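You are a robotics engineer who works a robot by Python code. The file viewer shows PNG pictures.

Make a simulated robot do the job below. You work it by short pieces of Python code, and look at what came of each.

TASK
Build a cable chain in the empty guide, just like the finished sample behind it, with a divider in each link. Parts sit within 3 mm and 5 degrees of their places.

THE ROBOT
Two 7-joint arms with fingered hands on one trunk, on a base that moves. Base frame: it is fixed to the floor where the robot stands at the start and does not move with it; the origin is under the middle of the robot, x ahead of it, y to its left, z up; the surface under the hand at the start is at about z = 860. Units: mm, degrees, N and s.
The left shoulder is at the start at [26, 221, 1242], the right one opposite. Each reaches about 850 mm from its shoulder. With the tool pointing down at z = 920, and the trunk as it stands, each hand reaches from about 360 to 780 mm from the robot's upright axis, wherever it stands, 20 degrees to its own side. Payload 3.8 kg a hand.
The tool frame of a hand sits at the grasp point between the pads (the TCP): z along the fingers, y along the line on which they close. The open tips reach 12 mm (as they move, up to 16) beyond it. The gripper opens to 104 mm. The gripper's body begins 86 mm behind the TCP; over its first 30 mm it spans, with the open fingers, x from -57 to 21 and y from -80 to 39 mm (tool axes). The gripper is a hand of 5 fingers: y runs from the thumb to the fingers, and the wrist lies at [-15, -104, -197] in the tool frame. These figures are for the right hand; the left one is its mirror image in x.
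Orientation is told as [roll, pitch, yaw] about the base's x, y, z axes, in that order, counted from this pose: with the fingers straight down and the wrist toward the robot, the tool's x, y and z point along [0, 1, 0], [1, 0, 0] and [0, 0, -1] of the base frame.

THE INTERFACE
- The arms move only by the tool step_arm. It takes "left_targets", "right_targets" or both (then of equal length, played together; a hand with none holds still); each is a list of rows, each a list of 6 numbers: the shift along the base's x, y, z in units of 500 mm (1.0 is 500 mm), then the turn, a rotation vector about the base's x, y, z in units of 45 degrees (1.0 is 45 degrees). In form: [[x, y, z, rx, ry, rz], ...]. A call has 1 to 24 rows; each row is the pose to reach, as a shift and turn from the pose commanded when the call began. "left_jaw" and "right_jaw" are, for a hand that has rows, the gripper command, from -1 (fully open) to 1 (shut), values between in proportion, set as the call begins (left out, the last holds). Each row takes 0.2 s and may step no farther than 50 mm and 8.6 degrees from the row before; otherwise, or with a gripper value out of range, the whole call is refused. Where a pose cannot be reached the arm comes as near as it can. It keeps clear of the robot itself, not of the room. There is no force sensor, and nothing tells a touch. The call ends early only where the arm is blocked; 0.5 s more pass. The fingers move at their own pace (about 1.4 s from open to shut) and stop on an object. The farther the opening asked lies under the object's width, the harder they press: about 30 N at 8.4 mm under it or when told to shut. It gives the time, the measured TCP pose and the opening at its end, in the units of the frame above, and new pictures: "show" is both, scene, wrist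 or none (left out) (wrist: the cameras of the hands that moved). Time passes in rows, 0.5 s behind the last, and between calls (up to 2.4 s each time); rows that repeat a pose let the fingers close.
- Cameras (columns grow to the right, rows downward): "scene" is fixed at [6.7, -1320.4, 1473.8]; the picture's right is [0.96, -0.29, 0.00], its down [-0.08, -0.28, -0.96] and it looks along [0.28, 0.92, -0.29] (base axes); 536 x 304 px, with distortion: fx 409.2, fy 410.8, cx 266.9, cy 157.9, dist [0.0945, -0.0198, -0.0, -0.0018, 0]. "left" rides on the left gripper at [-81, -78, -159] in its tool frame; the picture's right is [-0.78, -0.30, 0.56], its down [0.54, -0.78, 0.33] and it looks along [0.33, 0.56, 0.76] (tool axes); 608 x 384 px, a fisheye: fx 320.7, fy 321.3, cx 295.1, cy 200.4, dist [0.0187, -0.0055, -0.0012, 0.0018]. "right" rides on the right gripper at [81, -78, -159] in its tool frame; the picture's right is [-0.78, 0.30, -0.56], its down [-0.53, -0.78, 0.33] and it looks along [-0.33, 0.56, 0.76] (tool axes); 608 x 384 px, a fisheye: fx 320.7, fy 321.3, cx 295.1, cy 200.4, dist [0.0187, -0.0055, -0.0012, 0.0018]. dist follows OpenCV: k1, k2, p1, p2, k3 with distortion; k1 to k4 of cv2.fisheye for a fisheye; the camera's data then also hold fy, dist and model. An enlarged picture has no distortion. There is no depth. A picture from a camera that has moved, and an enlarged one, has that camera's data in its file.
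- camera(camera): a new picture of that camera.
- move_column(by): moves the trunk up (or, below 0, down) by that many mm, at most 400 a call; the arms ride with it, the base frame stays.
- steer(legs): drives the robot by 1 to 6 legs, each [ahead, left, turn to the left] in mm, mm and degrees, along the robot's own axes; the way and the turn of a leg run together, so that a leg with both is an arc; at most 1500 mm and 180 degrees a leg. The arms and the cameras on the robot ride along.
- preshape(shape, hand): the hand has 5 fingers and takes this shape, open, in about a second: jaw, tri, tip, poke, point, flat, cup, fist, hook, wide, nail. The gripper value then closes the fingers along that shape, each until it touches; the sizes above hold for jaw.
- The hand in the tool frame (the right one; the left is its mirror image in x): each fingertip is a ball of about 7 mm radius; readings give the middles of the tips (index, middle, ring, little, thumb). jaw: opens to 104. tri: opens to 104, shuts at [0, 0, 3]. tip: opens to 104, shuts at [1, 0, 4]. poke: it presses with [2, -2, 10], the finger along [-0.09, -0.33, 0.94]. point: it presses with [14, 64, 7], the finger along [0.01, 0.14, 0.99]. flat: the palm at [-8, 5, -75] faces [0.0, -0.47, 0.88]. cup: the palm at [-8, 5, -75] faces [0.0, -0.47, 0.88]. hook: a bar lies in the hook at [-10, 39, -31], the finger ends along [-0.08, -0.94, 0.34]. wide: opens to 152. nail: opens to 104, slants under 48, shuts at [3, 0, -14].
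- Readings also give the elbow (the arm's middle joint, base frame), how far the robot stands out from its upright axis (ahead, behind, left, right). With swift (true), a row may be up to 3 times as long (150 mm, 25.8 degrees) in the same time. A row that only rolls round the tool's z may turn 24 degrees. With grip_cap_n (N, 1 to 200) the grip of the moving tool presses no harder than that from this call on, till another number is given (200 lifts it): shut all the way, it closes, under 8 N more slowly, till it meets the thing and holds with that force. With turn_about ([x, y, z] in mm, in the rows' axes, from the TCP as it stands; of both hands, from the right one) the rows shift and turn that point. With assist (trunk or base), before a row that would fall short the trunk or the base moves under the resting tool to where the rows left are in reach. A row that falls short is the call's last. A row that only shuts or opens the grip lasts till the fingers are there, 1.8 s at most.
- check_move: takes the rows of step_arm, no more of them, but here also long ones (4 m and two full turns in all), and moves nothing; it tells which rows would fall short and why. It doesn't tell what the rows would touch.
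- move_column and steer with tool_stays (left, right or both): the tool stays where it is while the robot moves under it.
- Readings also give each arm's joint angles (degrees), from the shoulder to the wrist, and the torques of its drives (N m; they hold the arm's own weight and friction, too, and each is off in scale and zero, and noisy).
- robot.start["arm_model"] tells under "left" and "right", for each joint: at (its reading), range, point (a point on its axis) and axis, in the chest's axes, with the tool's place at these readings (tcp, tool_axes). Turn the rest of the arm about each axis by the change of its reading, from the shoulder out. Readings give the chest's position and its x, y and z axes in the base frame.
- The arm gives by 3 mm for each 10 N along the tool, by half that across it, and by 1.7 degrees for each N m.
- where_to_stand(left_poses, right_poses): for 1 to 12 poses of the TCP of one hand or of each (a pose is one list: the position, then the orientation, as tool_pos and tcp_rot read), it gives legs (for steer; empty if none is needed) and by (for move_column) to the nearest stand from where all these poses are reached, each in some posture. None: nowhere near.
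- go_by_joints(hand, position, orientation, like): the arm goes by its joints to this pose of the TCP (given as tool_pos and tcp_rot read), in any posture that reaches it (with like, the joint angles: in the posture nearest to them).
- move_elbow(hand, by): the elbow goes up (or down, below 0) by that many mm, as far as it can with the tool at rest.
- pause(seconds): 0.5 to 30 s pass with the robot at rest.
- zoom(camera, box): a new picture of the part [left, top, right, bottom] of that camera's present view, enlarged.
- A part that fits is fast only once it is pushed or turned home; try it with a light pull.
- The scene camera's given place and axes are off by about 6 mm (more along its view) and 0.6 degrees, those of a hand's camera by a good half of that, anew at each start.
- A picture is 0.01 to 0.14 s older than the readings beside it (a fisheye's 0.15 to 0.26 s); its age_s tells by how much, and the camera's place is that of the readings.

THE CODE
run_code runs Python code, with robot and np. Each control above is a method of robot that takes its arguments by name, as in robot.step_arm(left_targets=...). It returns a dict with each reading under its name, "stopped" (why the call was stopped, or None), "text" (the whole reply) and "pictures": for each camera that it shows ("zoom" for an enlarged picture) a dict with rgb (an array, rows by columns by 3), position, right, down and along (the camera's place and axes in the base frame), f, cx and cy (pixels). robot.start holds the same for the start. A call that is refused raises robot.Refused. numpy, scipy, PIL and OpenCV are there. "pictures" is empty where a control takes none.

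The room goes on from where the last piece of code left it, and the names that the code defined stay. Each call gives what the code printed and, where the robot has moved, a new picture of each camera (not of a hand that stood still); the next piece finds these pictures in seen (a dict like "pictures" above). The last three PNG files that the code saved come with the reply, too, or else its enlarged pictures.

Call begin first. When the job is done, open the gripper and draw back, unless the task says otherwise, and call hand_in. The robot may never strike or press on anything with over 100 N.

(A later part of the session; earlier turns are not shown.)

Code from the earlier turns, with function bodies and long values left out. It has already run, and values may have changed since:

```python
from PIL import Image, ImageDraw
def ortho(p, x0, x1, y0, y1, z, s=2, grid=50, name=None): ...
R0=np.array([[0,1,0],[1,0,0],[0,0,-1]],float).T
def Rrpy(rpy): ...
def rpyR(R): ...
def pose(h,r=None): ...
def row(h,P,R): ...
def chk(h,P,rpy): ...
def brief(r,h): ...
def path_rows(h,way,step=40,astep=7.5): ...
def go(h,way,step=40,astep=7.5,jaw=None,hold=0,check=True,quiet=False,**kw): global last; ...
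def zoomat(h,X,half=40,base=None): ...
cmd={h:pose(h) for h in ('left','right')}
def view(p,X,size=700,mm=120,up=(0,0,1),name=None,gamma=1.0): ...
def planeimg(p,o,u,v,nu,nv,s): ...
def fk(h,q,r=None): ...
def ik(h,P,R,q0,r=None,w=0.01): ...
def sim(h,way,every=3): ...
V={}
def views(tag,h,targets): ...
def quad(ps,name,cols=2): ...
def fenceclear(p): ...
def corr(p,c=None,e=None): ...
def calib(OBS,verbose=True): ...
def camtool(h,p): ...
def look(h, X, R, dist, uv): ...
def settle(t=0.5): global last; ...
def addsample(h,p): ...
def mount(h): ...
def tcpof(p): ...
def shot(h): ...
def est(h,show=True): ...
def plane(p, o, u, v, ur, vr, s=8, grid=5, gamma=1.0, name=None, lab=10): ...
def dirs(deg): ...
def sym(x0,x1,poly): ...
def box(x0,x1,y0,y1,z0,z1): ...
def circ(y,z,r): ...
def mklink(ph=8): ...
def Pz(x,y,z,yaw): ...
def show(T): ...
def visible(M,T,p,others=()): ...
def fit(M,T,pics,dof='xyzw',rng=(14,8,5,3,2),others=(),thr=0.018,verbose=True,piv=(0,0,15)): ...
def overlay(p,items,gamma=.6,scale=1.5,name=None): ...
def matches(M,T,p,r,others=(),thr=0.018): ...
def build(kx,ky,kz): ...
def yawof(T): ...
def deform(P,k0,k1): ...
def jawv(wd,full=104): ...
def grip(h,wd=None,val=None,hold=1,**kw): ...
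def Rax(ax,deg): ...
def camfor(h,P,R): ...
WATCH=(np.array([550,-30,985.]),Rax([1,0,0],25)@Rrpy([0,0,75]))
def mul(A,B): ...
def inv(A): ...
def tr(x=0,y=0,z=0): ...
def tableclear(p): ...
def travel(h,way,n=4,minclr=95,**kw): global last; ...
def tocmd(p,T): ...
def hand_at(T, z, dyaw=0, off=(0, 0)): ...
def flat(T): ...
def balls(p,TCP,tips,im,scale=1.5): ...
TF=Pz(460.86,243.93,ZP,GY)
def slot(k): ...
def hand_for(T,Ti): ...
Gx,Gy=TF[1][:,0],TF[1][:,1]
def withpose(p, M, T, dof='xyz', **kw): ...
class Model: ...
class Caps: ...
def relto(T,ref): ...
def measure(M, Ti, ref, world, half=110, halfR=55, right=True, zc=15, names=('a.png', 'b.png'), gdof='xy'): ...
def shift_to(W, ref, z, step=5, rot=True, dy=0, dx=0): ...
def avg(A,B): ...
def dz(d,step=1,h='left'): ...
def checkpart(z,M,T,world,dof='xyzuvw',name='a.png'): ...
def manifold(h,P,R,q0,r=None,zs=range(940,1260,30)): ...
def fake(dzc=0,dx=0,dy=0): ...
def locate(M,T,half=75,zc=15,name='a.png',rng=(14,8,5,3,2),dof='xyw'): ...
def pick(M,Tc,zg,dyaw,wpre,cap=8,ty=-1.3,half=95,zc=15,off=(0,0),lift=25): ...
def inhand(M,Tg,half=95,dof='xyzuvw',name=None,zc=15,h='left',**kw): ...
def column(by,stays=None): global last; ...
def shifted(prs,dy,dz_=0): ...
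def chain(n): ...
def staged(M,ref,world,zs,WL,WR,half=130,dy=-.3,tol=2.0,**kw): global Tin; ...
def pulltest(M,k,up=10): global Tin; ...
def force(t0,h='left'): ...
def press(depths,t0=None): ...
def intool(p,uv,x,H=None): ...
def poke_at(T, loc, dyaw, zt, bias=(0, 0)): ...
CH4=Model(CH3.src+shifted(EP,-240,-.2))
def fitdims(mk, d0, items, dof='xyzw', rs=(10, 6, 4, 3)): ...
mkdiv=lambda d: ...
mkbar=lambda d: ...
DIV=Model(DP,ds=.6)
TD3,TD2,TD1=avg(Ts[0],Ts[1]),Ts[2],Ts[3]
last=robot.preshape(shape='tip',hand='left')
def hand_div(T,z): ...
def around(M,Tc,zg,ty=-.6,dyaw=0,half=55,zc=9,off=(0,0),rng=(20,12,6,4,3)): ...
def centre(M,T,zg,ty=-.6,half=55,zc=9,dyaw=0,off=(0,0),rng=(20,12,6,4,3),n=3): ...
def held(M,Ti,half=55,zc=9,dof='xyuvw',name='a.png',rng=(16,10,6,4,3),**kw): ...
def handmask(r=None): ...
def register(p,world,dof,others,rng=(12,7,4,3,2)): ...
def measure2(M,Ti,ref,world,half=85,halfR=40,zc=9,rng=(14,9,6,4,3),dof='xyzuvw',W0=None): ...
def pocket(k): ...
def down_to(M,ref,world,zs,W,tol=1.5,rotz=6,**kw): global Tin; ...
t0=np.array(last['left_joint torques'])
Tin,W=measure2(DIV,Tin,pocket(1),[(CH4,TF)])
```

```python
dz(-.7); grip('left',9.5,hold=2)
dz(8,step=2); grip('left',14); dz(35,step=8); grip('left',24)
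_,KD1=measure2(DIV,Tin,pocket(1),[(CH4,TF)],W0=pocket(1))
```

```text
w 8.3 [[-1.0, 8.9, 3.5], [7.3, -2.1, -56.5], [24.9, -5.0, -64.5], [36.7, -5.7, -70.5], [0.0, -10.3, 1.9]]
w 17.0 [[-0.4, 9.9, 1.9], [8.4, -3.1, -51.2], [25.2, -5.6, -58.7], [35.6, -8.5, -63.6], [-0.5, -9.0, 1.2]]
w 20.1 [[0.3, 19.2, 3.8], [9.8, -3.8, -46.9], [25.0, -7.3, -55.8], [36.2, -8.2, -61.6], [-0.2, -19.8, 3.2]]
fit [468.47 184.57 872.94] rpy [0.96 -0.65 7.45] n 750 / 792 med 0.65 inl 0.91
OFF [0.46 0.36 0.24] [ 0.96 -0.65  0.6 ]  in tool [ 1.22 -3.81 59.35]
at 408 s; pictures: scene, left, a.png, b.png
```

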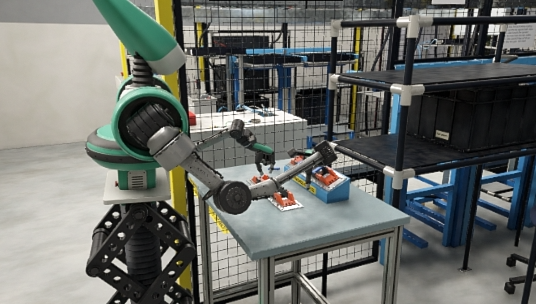

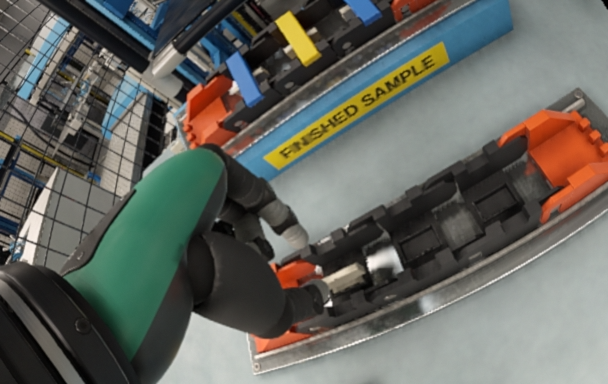

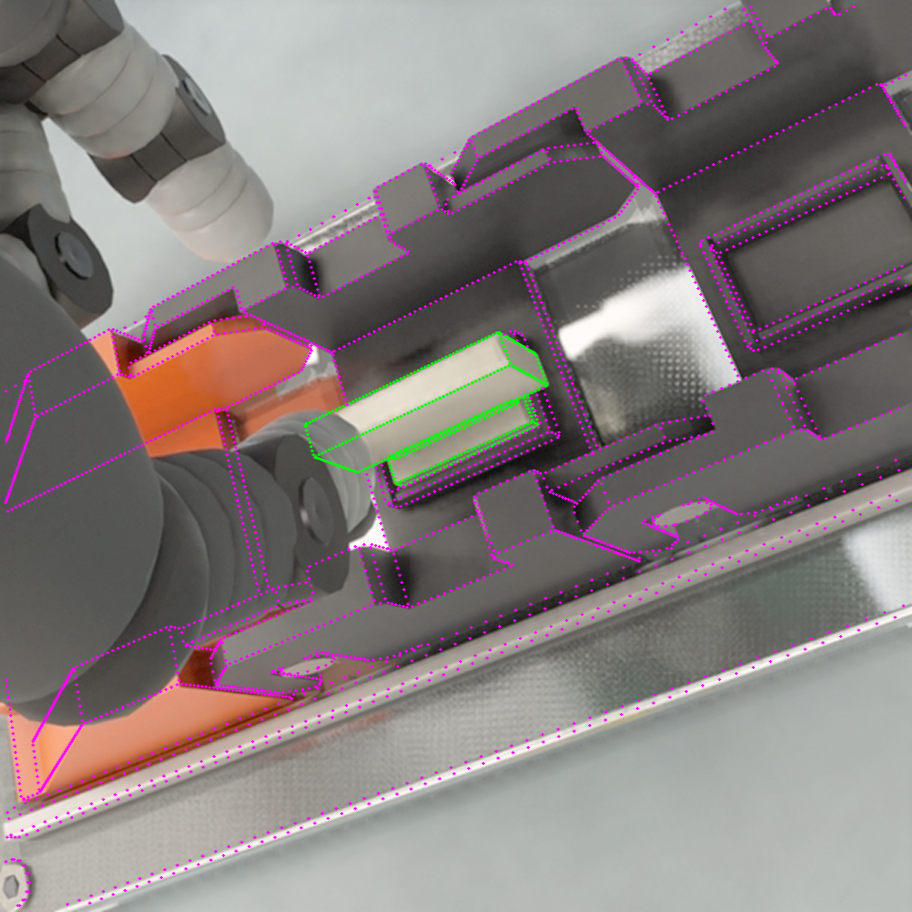

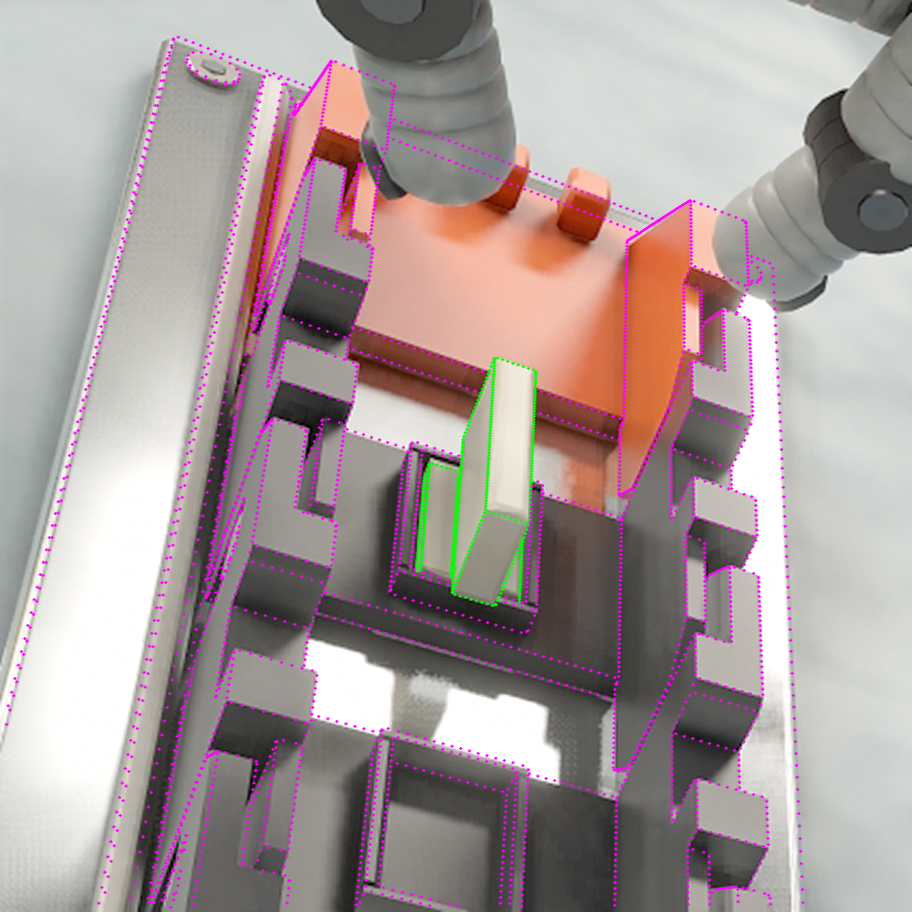

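```python
grip('left',21,grip_cap_n=200)
def goto_div(T):
    travel('left',[hand_at(T,60)],minclr=108,n=3)
    T1,Tc,z=locate(DIV,T,half=45,zc=9,rng=(24,14,8,4,3),name='b.png')
    T=avg(T1,T); T=(T[0],T1[1]); H=hand_at(Tc,16.5); H=(H[0]+H[1]@[0,.6,0],H[1])
    travel('left',[(H[0]+[0,0,18],H[1]),H],step=10)
    return centre(DIV,T,16.5,n=2)
travel('left',[([470,200,960],[0,0,7]),([500,370,955],[0,0,25])],minclr=108,n=3)
Tin=goto_div(TD2)
```

```text
w 18.7 [[-0.7, 17.9, 3.7], [9.8, -3.8, -46.9], [25.0, -7.3, -55.8], [36.2, -8.2, -61.6], [0.2, -17.4, 4.0]]
left t=411.9 pos [500.1, 369.3, 954.1] rot [0.0, 0.2, 24.9] w 18.9 q [15.0, 39.7, -2.3, 110.9, 21.2, -86.8, 36.6] stopped None
   err [ 0.1 -0.7 -0.9] [-0.08  0.18 -0.1 ] elbow [99.2, 407.1, 1024.7] clr 113 161
  elbow moved [99.2, 407.1, 1024.7] [109.6, 368.8, 1006.5]
left t=414.3 pos [513.9, 446.7, 920.1] rot [-0.5, 0.0, 27.8] w 18.9 q [14.8, 33.0, 8.3, 98.7, 18.0, -79.6, 23.8] stopped None
   err [ 0.12 -0.37 -3.2 ] [-0.44 -0.23 -0.23] elbow [101.8, 384.8, 1008.4] clr 135 148
fit [512.91 447.16 863.30] rpy [0.00 0.00 29.11] n 372 / 392 med 0.91 inl 0.75
cmd frame [513.91 446.49 864.29] rpy [0.00 0.00 29.26]
left t=416.5 pos [513.2, 446.6, 877.9] rot [-0.3, 0.1, 29.0] w 18.9 q [12.6, 30.9, 7.2, 95.3, 15.2, -74.0, 25.3] stopped None
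   err [-1.24 -0.19 -2.89] [-0.31 -0.06 -0.26] elbow [93.7, 372.8, 1005.2] clr 147 152
fit [513.62 445.82 864.68] rpy [0.00 0.00 29.05] n 304 / 368 med 1.09 inl 0.58
in tool [-0.67 -0.04 15.99] corr [-0.74  0.5  -0.52]
fit [514.22 445.95 863.81] rpy [0.00 0.00 28.49] n 302 / 349 med 1.13 inl 0.60
in tool [ 0.48 -0.41 16.51] corr [0.37 0.13 0.01]
at 418 s; pictures: scene, left, b.png, a.png
```

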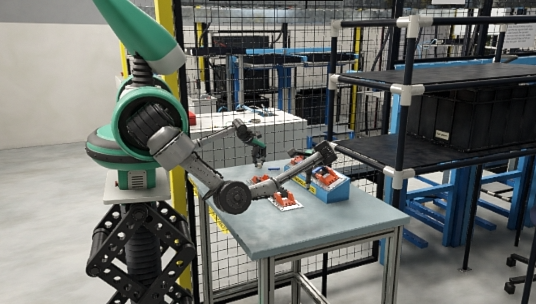

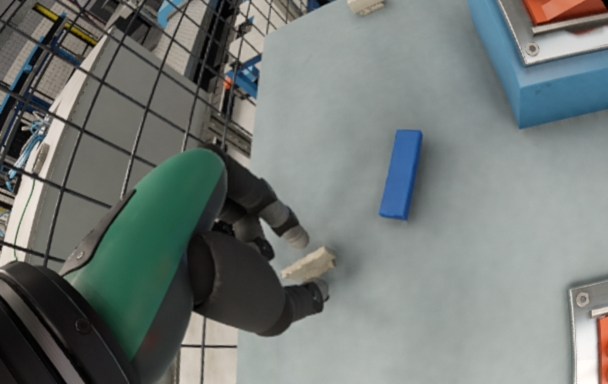

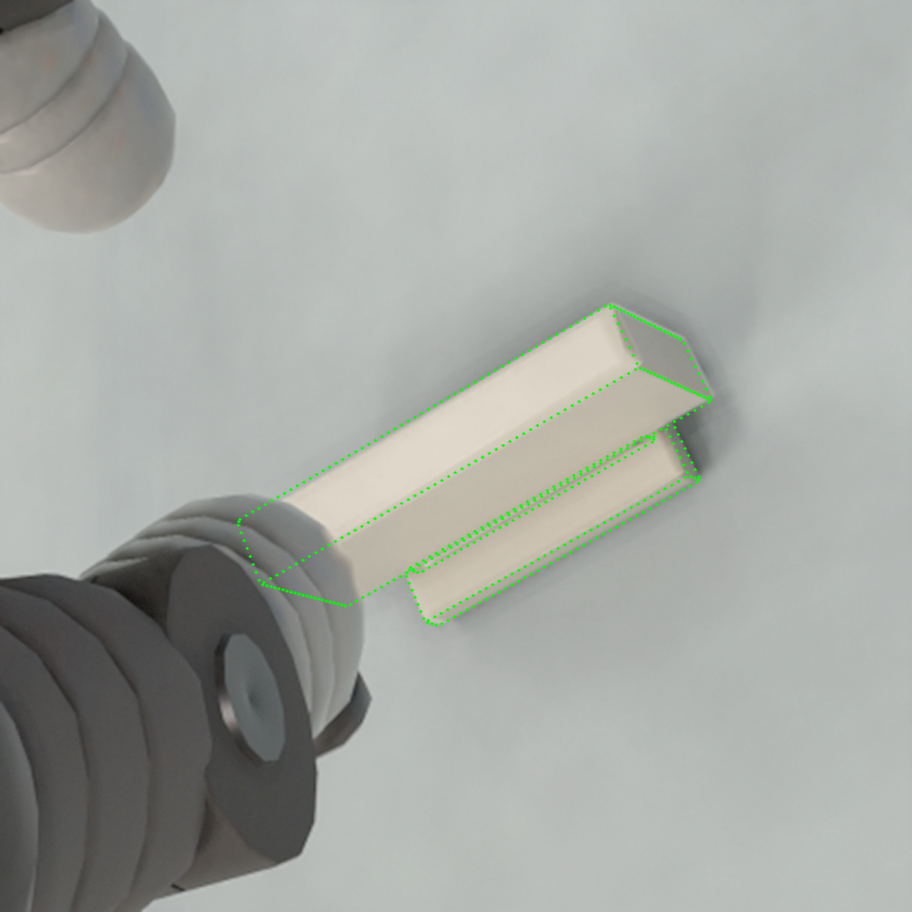

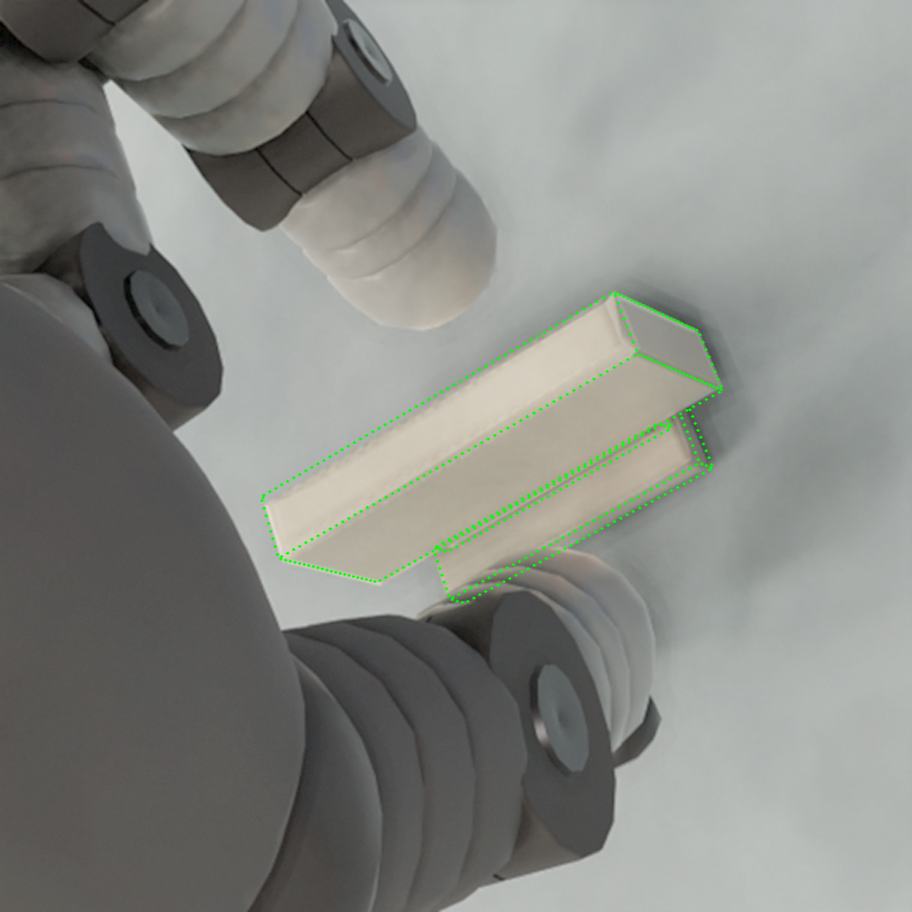

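```python
def take_div():
    global Tin
    grip('left',10,grip_cap_n=5); grip('left',2.5,hold=3)
    Tin,z,W=held(DIV,Tin,name='b.png')
    dz(5,step=2.5); dz(15,step=5); print(last['left_gripper_width'],last['left_fingertips'])
    Tin,z,W=held(DIV,Tin)
take_div()
```

```text
w 9.0 [[-0.9, 12.1, 3.9], [9.1, -4.1, -47.9], [24.7, -7.0, -54.1], [35.5, -7.2, -62.5], [0.4, -14.2, 3.5]]
w 4.9 [[-1.0, 8.4, 4.1], [8.7, -3.3, -56.7], [25.3, -6.7, -64.6], [36.8, -6.0, -69.2], [0.0, -9.1, 2.7]]
fit [512.89 445.25 863.72] rpy [1.98 2.15 26.68] n 178 / 217 med 0.32 inl 0.78
in tool [ 0.5 -1.9 16.5] yaw -2.36 tilt [2.32 1.94]
4.9 [[-1.0, 8.4, 4.1], [8.7, -3.3, -56.7], [25.3, -6.7, -64.6], [36.8, -6.0, -69.2], [0.0, -9.1, 2.7]]
fit [511.86 446.59 883.75] rpy [1.65 3.41 28.57] n 165 / 215 med 0.65 inl 0.87
in tool [ 0.79 -2.45 16.49] yaw -0.38 tilt [2.  3.2]
at 424 s; pictures: scene, left, b.png, a.png
```

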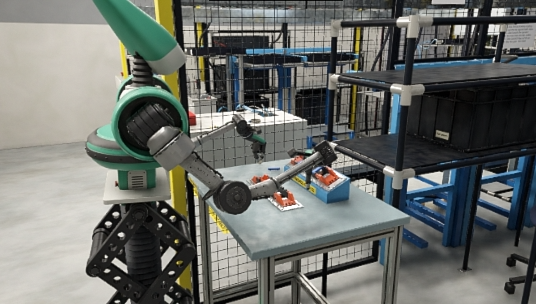

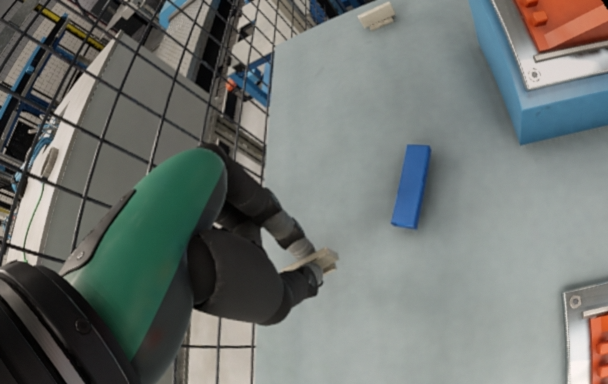

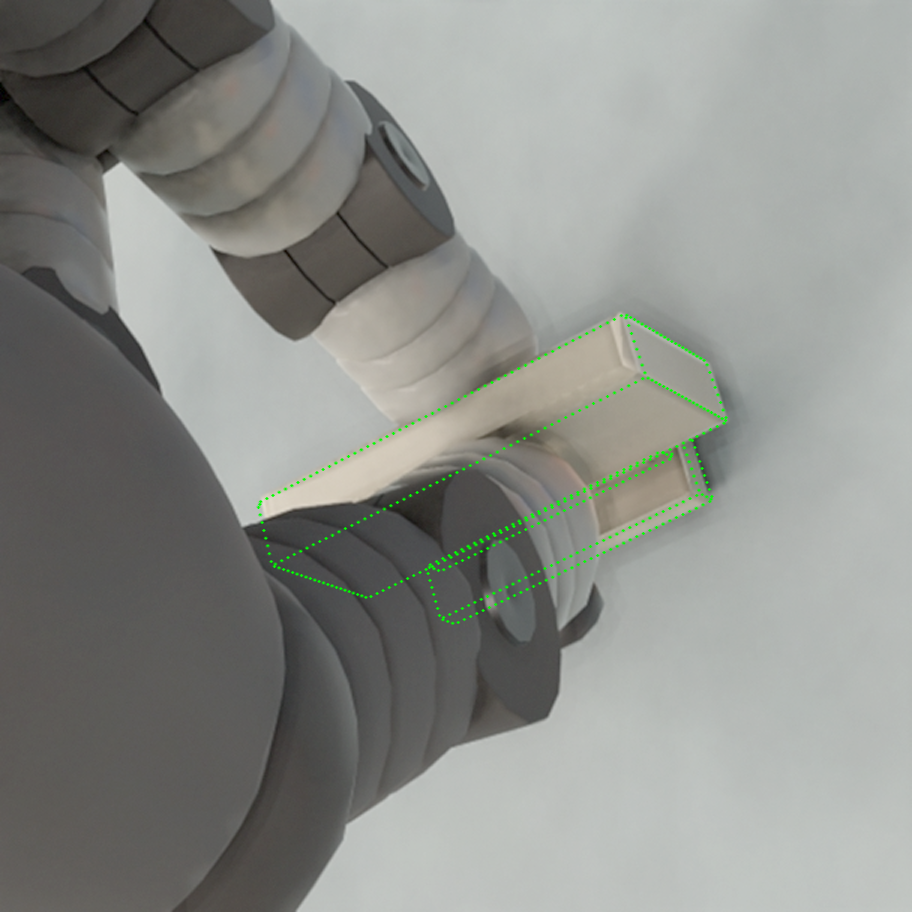

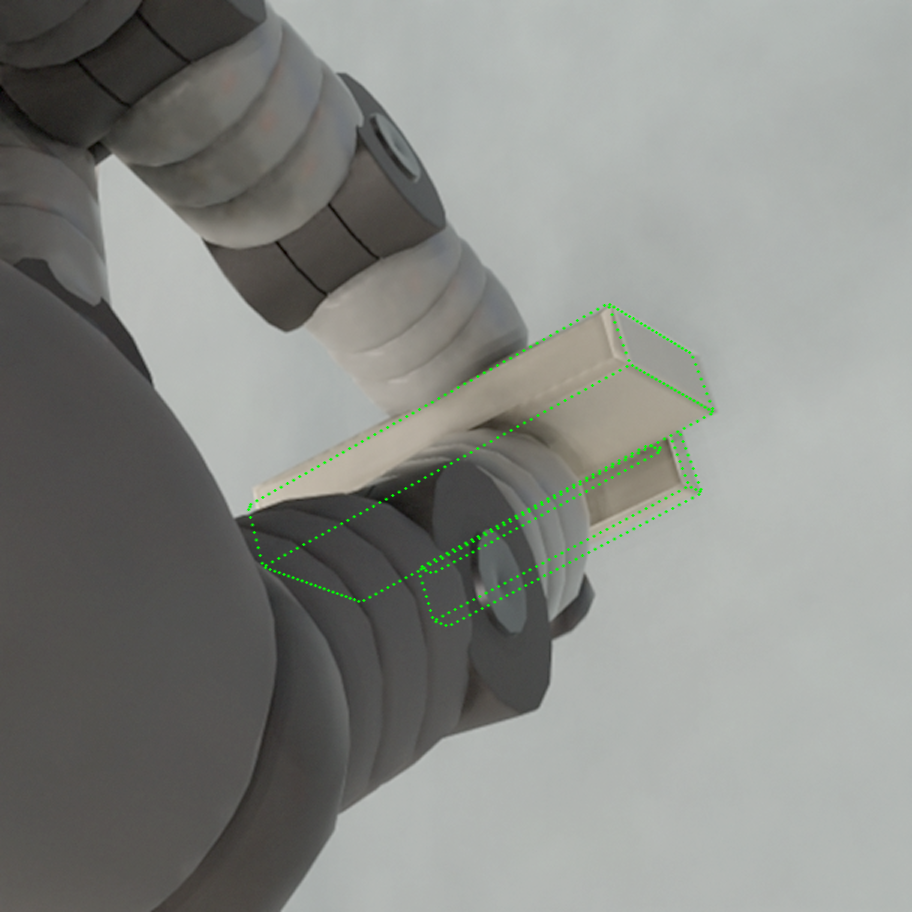

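```python
def nominal_div(): return (np.array([.5,-1.3,16.]),R0.T@Rax([0,0,1],-3)@Rax([0,1,0],2)@Rax([1,0,0],1))
Tin=nominal_div()
travel('right',[(WATCH[0]+[3,-55,0],WATCH[1])])
P,R=cmd['left']
H=hand_for(mul(pocket(2),tr(0,0,32)),Tin)
travel('left',[(P+[0,0,45],R),([480,280,955],[0,0,15]),(H[0]+[0,0,28],H[1]),H],step=22,astep=6,n=5,minclr=108)
WD=[(CH4,TF),(DIV,KD1)]
Tin,W=measure2(DIV,Tin,pocket(2),WD)
```

```text
right t=425.5 pos [554.5, -84.4, 983.0] rot [6.9, -24.1, 73.7] w 103.6 q [41.4, 15.3, -12.0, 73.5, 77.9, -84.8, -57.8] stopped None
   err [ 1.5  0.6 -2. ] [0.01 0.01 0.18] elbow [225.5, -290.8, 1041.6] clr 812 156
left t=432.8 pos [474.3, 122.7, 920.2] rot [-1.2, -2.0, 10.0] w 4.9 q [16.5, 16.2, -26.8, 117.5, -2.7, -90.5, 39.5] stopped None
   err [-1.69 -1.83 -0.54] [-0.09 -0.07  0.1 ] elbow [116.1, 290.4, 971.7] clr 230 120
fit [475.17 123.01 905.05] rpy [-1.22 1.77 6.57] n 521 / 558 med 0.69 inl 0.79
OFF [-0.23 -1.57 32.35] [-1.21  1.77 -0.27]  in tool [ 0.25 -1.71 17.66]
at 433 s; pictures: scene, right, left, a.png, b.png
```

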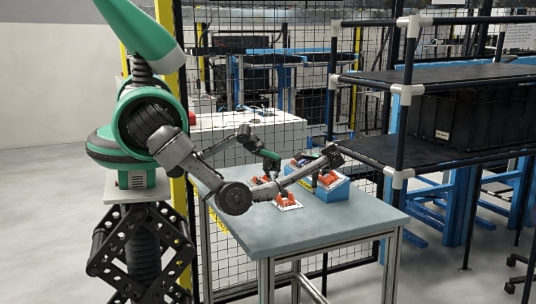

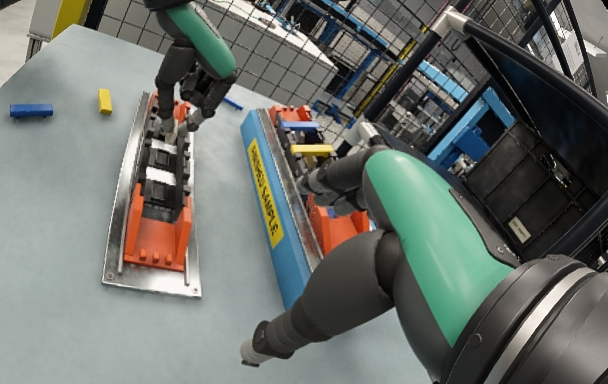

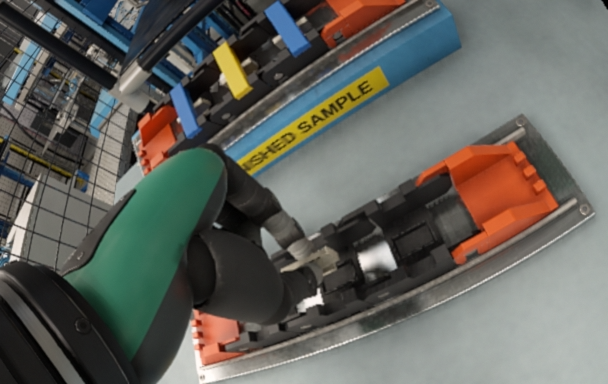

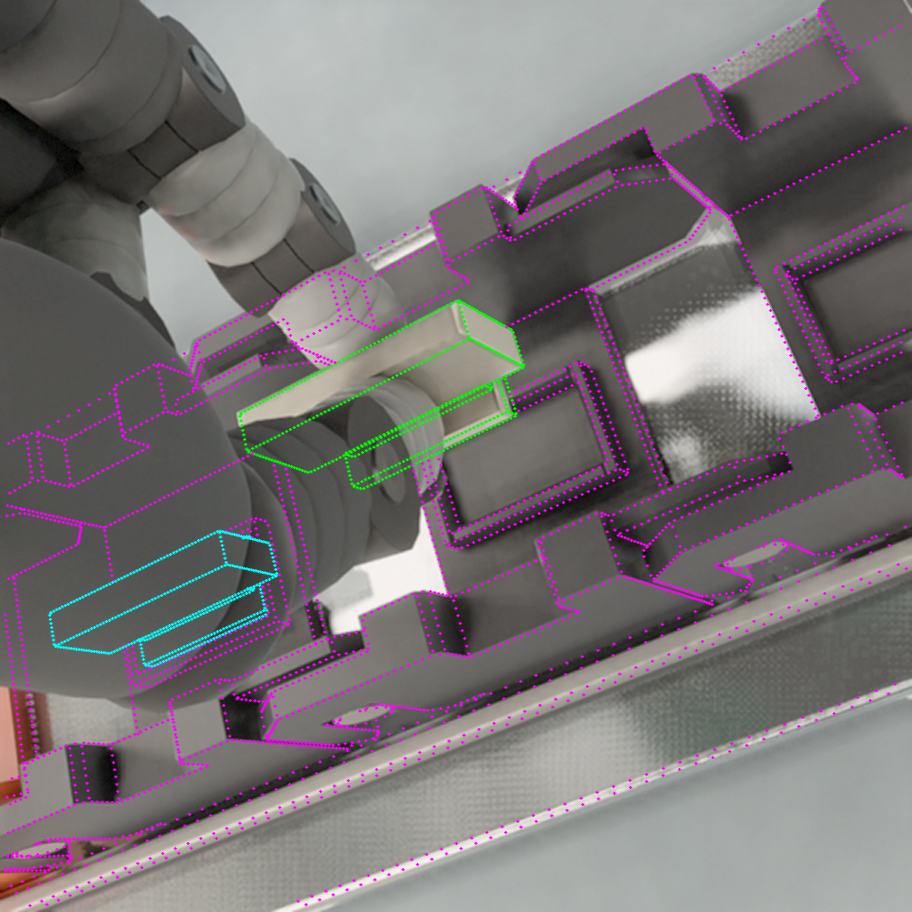

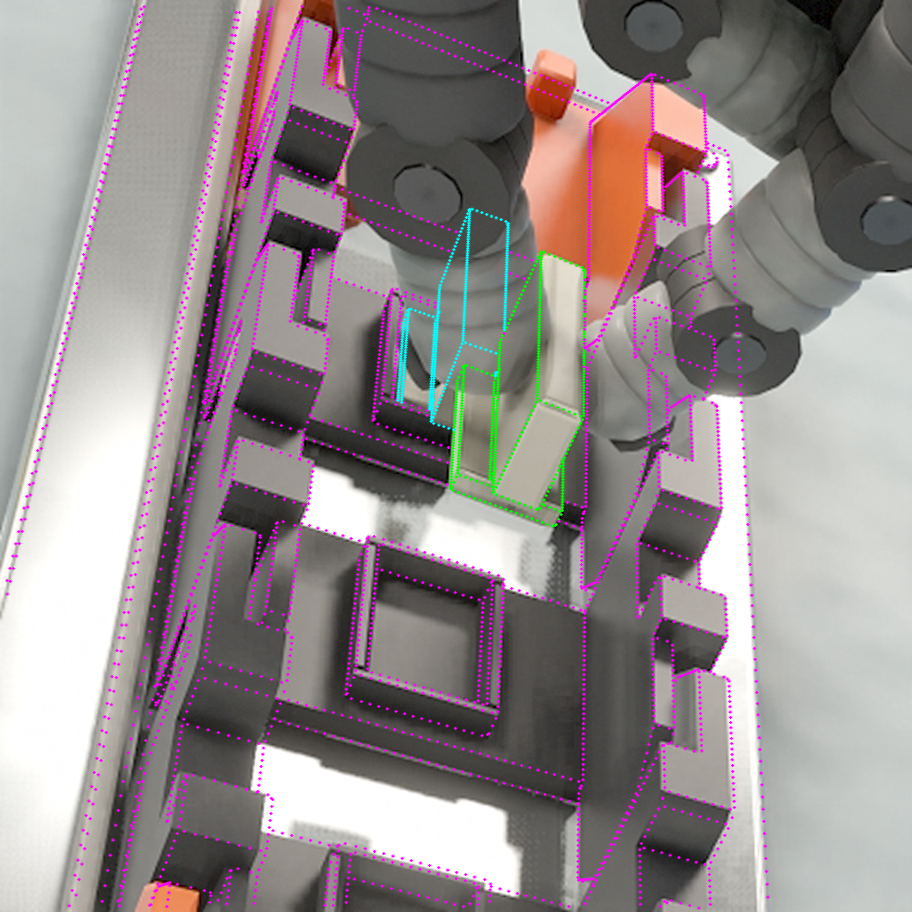

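```python
last=robot.move_elbow(hand='left',by=40); settle(); print(last['left_elbow'])
Tin,W=measure2(DIV,Tin,pocket(2),WD)
W=down_to(DIV,pocket(2),WD,[16,7],W,tol=2)
```

```text
[154.8, 354.0, 1014.3]
fit [475.26 122.96 905.07] rpy [-1.24 1.75 6.52] n 520 / 564 med 0.76 inl 0.76
OFF [-0.15 -1.63 32.37] [-1.23  1.75 -0.32]  in tool [ 0.14 -1.71 17.73]
w 4.9 elbow [148.4, 357.3, 1012.5]
fit [474.63 125.38 887.14] rpy [0.54 -0.02 6.17] n 539 / 576 med 0.53 inl 0.76
OFF [-0.49  0.86 14.44] [ 0.54 -0.02 -0.69]  in tool [-0.1  -1.96 16.53]
w 4.9 elbow [145.0, 356.4, 1010.8]
fit [475.08 125.12 881.24] rpy [-0.27 0.16 7.12] n 534 / 571 med 0.69 inl 0.79
OFF [-0.07  0.54  8.54] [-0.27  0.16  0.26]  in tool [-0.05 -1.98 16.39]
at 440 s; pictures: scene, left, a.png, b.png
```

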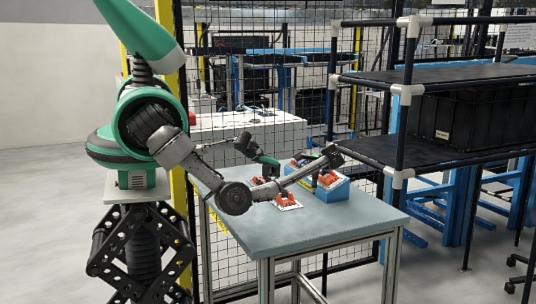

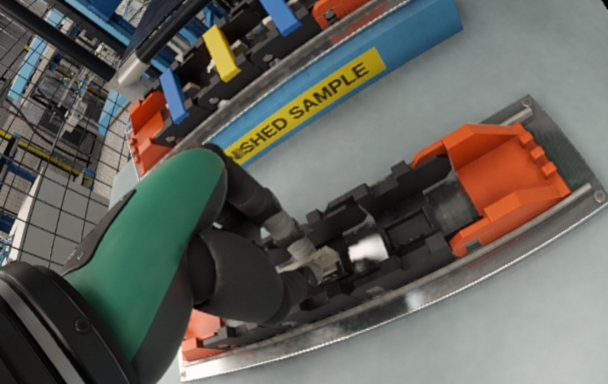

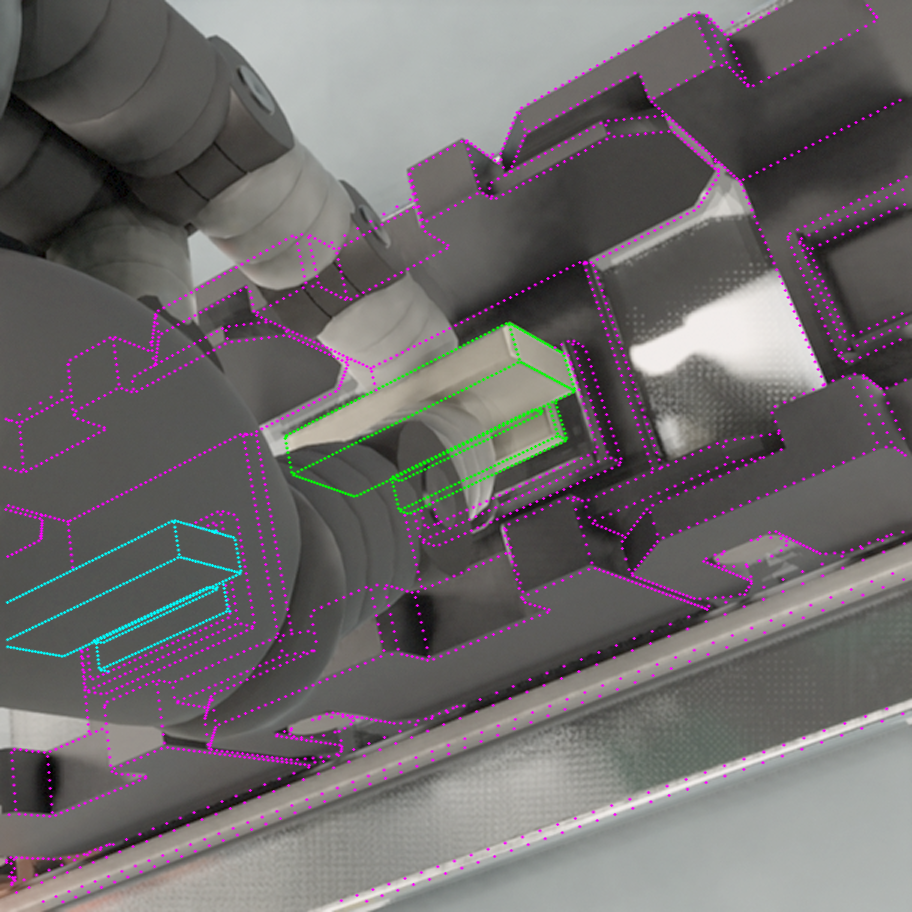

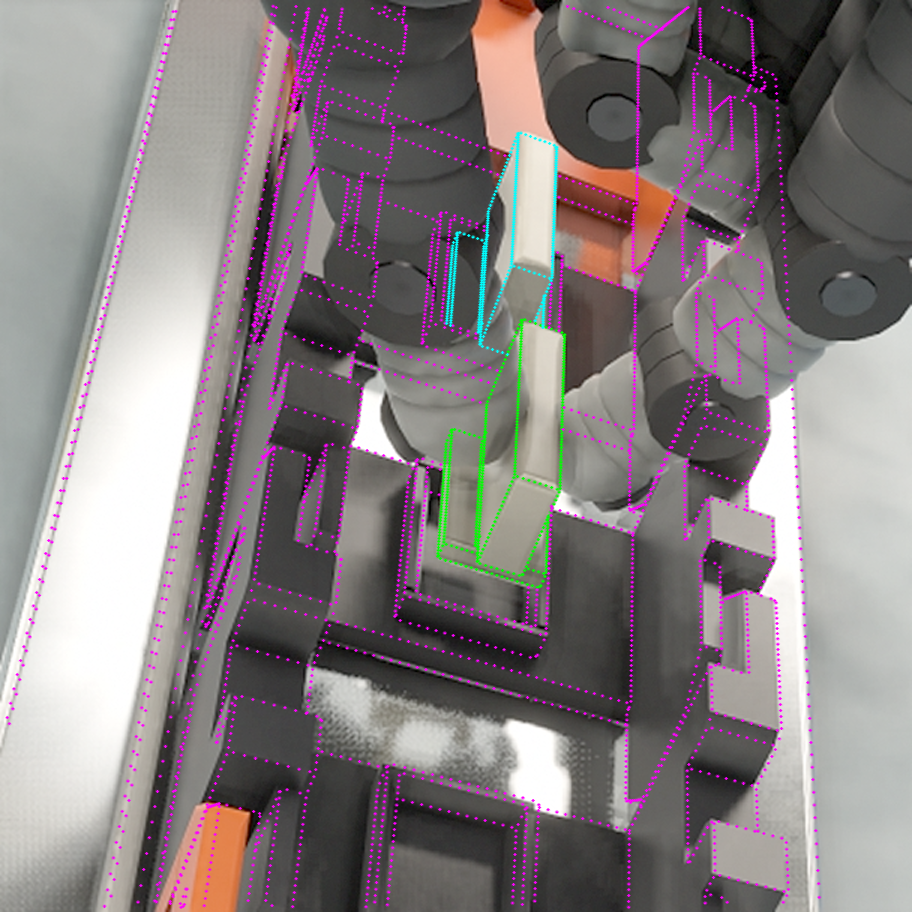

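```python
W=down_to(DIV,pocket(2),WD,[3.2,0.6],W,tol=1.3,rotz=20)
print(last['left_fingertips'])
```

```text
w 4.9 elbow [141.1, 358.2, 1006.6]
fit [474.72 124.27 875.48] rpy [-0.64 0.93 7.11] n 480 / 529 med 0.64 inl 0.81
OFF [-0.54 -0.26  2.78] [-0.64  0.93  0.25]  in tool [ 0.11 -1.8  17.57]
w 4.9 elbow [139.8, 356.4, 1003.7]
fit [475.94 125.20 873.29] rpy [0.91 -0.60 7.08] n 515 / 542 med 0.80 inl 0.74
OFF [0.79 0.52 0.59] [ 0.91 -0.6   0.23]  in tool [ 0.23 -1.56 16.98]
[[-1.0, 8.4, 4.1], [8.7, -3.3, -56.7], [25.3, -6.7, -64.6], [36.8, -6.0, -69.2], [0.0, -9.1, 2.7]]
at 444 s; pictures: scene, left, a.png, b.png
```

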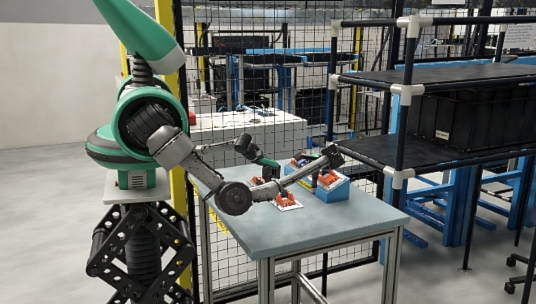

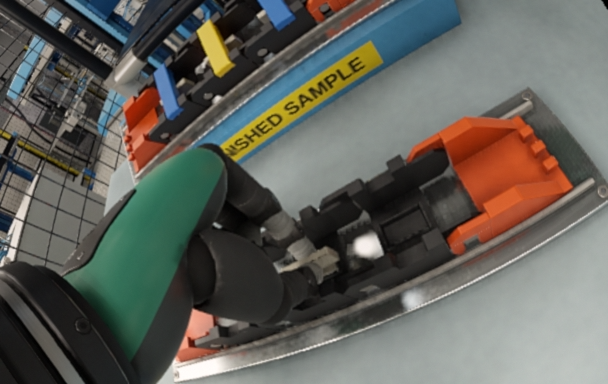

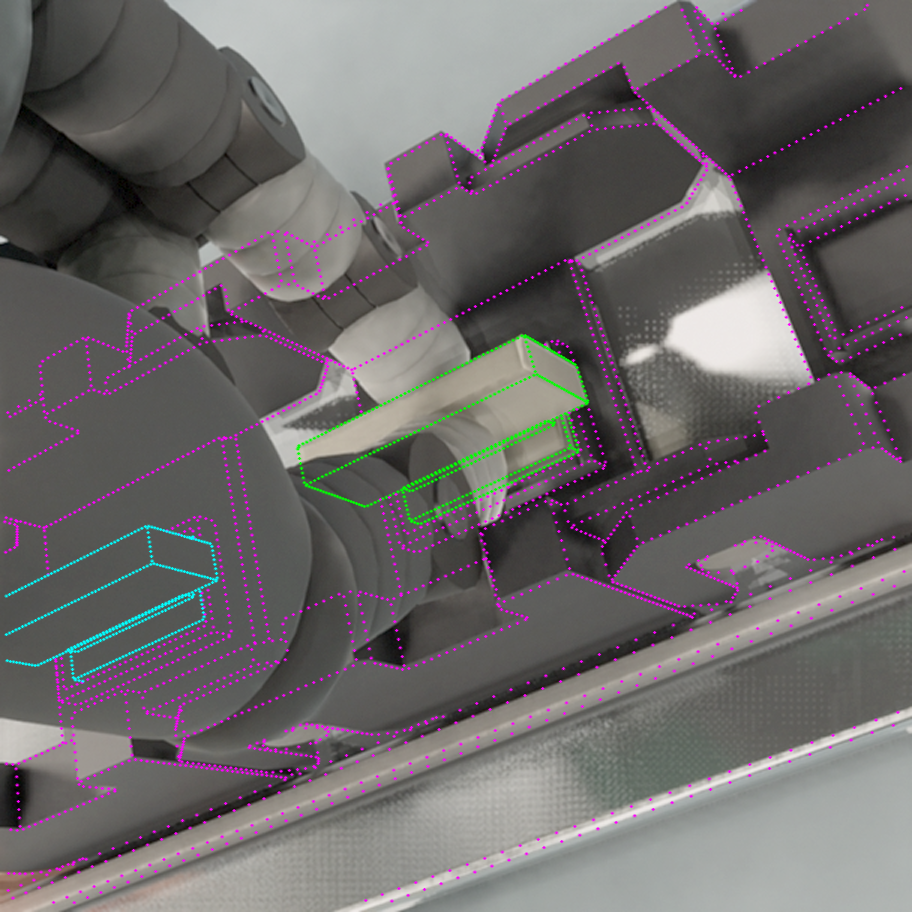

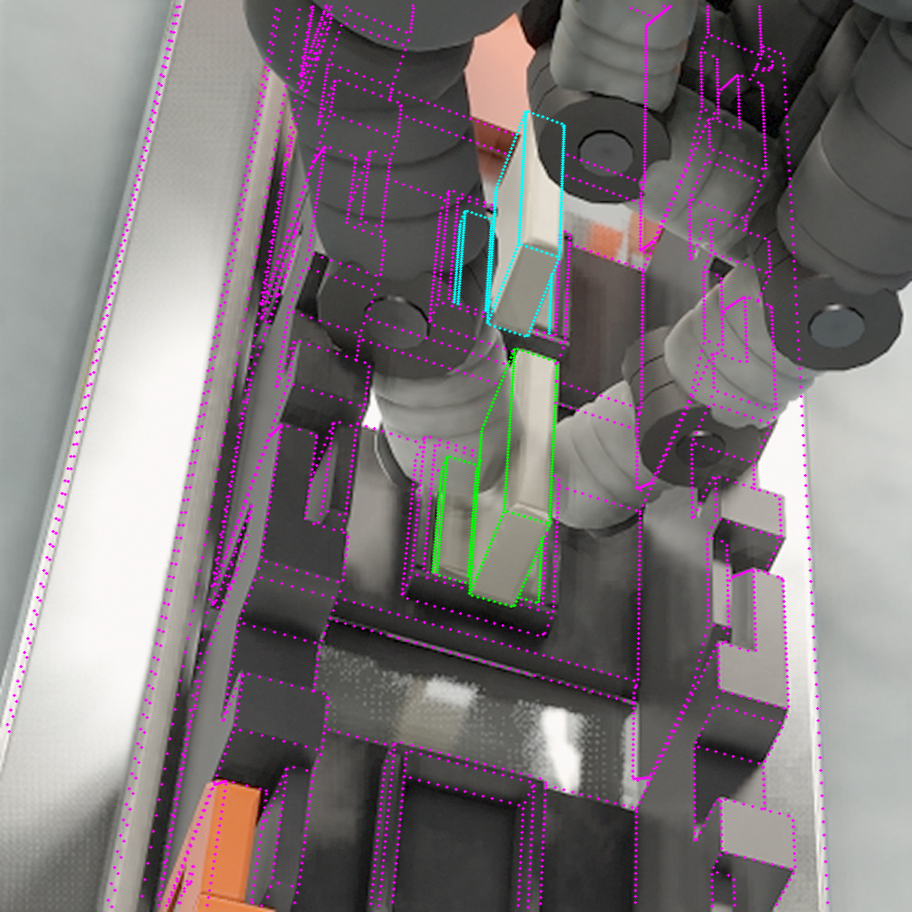

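```python
def release_div(k,WD):
    grip('left',10,hold=2)
    dz(10,step=2); print(last['left_fingertips'][0],last['left_fingertips'][4]); dz(35,step=8); grip('left',22,grip_cap_n=200)
    return measure2(DIV,Tin,pocket(k),WD,W0=pocket(k))[1]
go('left',[(cmd['left'][0]-Gx*.4,cmd['left'][1])],quiet=True)
KD2=release_div(2,WD)
for dzc in (-100,-150):
    print(dzc,robot.check_move(left_targets=[row('left',TD1[0]+[0,0,17],Rrpy([0,0,12.5]))])['text'].split('\n')[0]) if dzc==-100 else None
print(robot.where_to_stand(left_poses=[[746,411,880,0,0,12.5],[746,411,930,0,0,12.5]])['text'])
```

```text
w 9.3 [[-0.7, 8.2, 4.8], [8.7, -3.3, -56.7], [25.3, -6.7, -64.6], [36.8, -6.0, -69.2], [-0.5, -10.4, 2.0]]
[-0.6, 12.4, 3.4] [0.2, -13.6, 2.7]
w 17.9 [[0.4, 17.3, 3.7], [7.6, -4.8, -48.2], [25.6, -7.5, -56.0], [36.6, -7.5, -62.2], [0.1, -18.6, 3.0]]
fit [475.52 124.24 873.53] rpy [-0.21 -0.58 6.94] n 785 / 792 med 0.61 inl 0.91
OFF [ 0.26 -0.38  0.83] [-0.21 -0.58  0.08]  in tool [ 0.82 -5.46 60.28]
-100 left hand would fall short: row 1 (row 1: the arm is stretched; short by 43.0 mm and 0.0 degrees; the last pose is in reach with the trunk moved by -200.0 mm; with assist the robot looks for a place from which the rows are in reach)
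legs: [[75.0, 75.0, 0.0], [0.0, 0.0, -15.0]]
by: -100.0
at 452 s; pictures: scene, left, a.png, b.png
```

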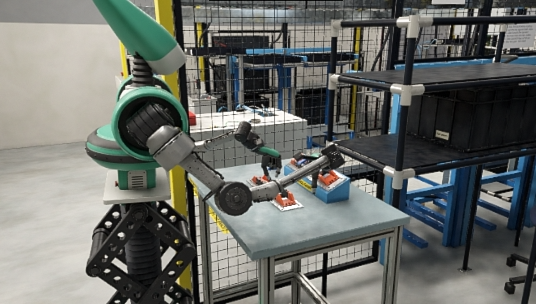

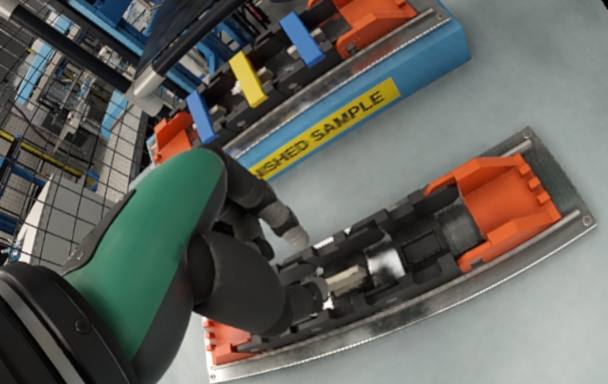

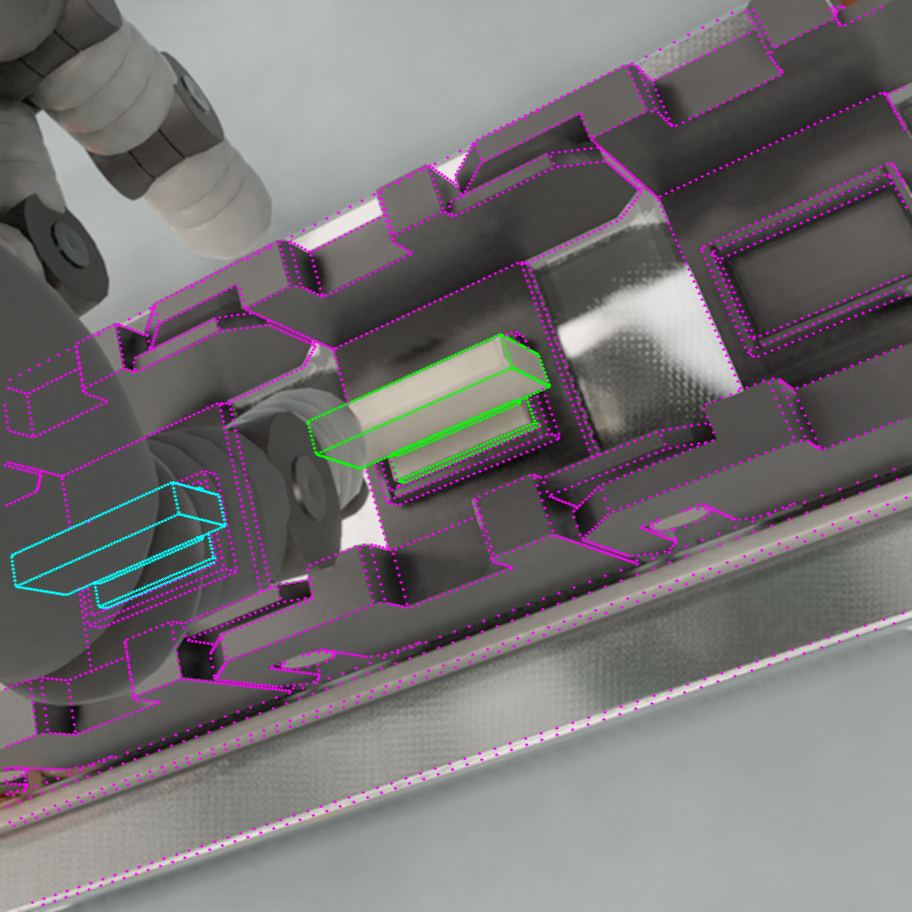

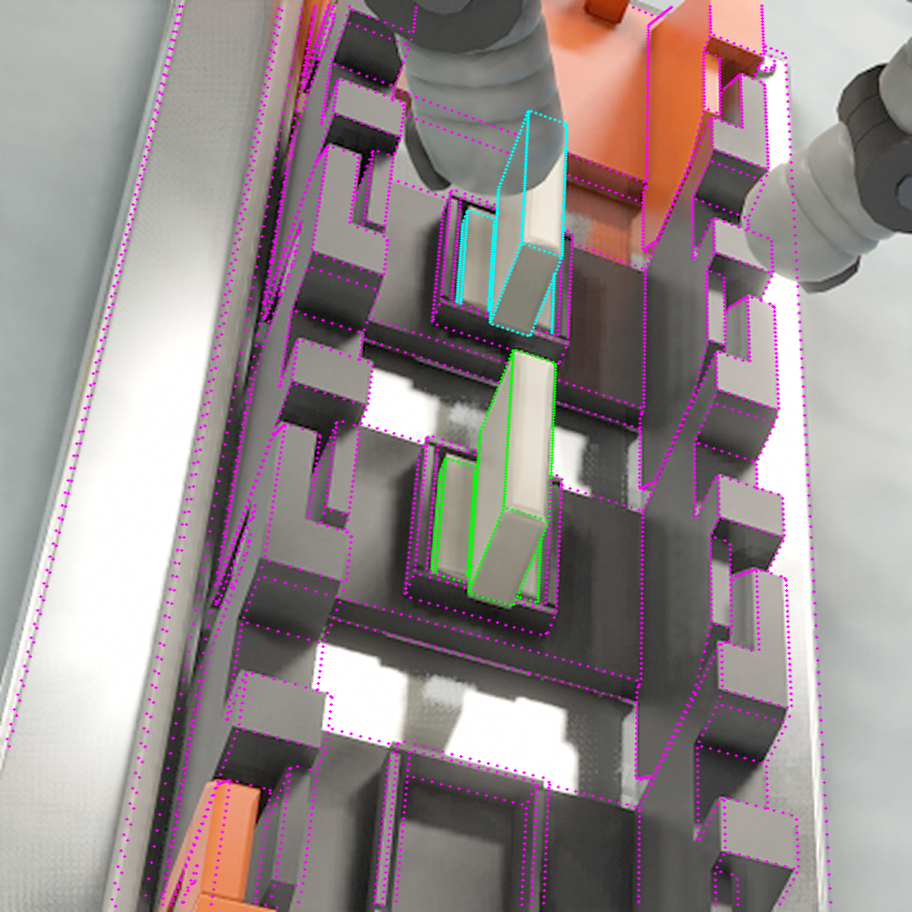

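```python
zs=robot.zoom(camera='scene',box=[70,150,290,304])['pictures']['zoom']
Image.fromarray(zs['rgb']).resize((1072,612),Image.BICUBIC).save('a.png')
quad([np.array(Image.fromarray(V[t]['full']['rgb']).resize((1216,768),Image.BICUBIC))[:420] for t in ('l2','l3')],'b.png',1)
```

```text
at 452 s; pictures: a.png, b.png
```

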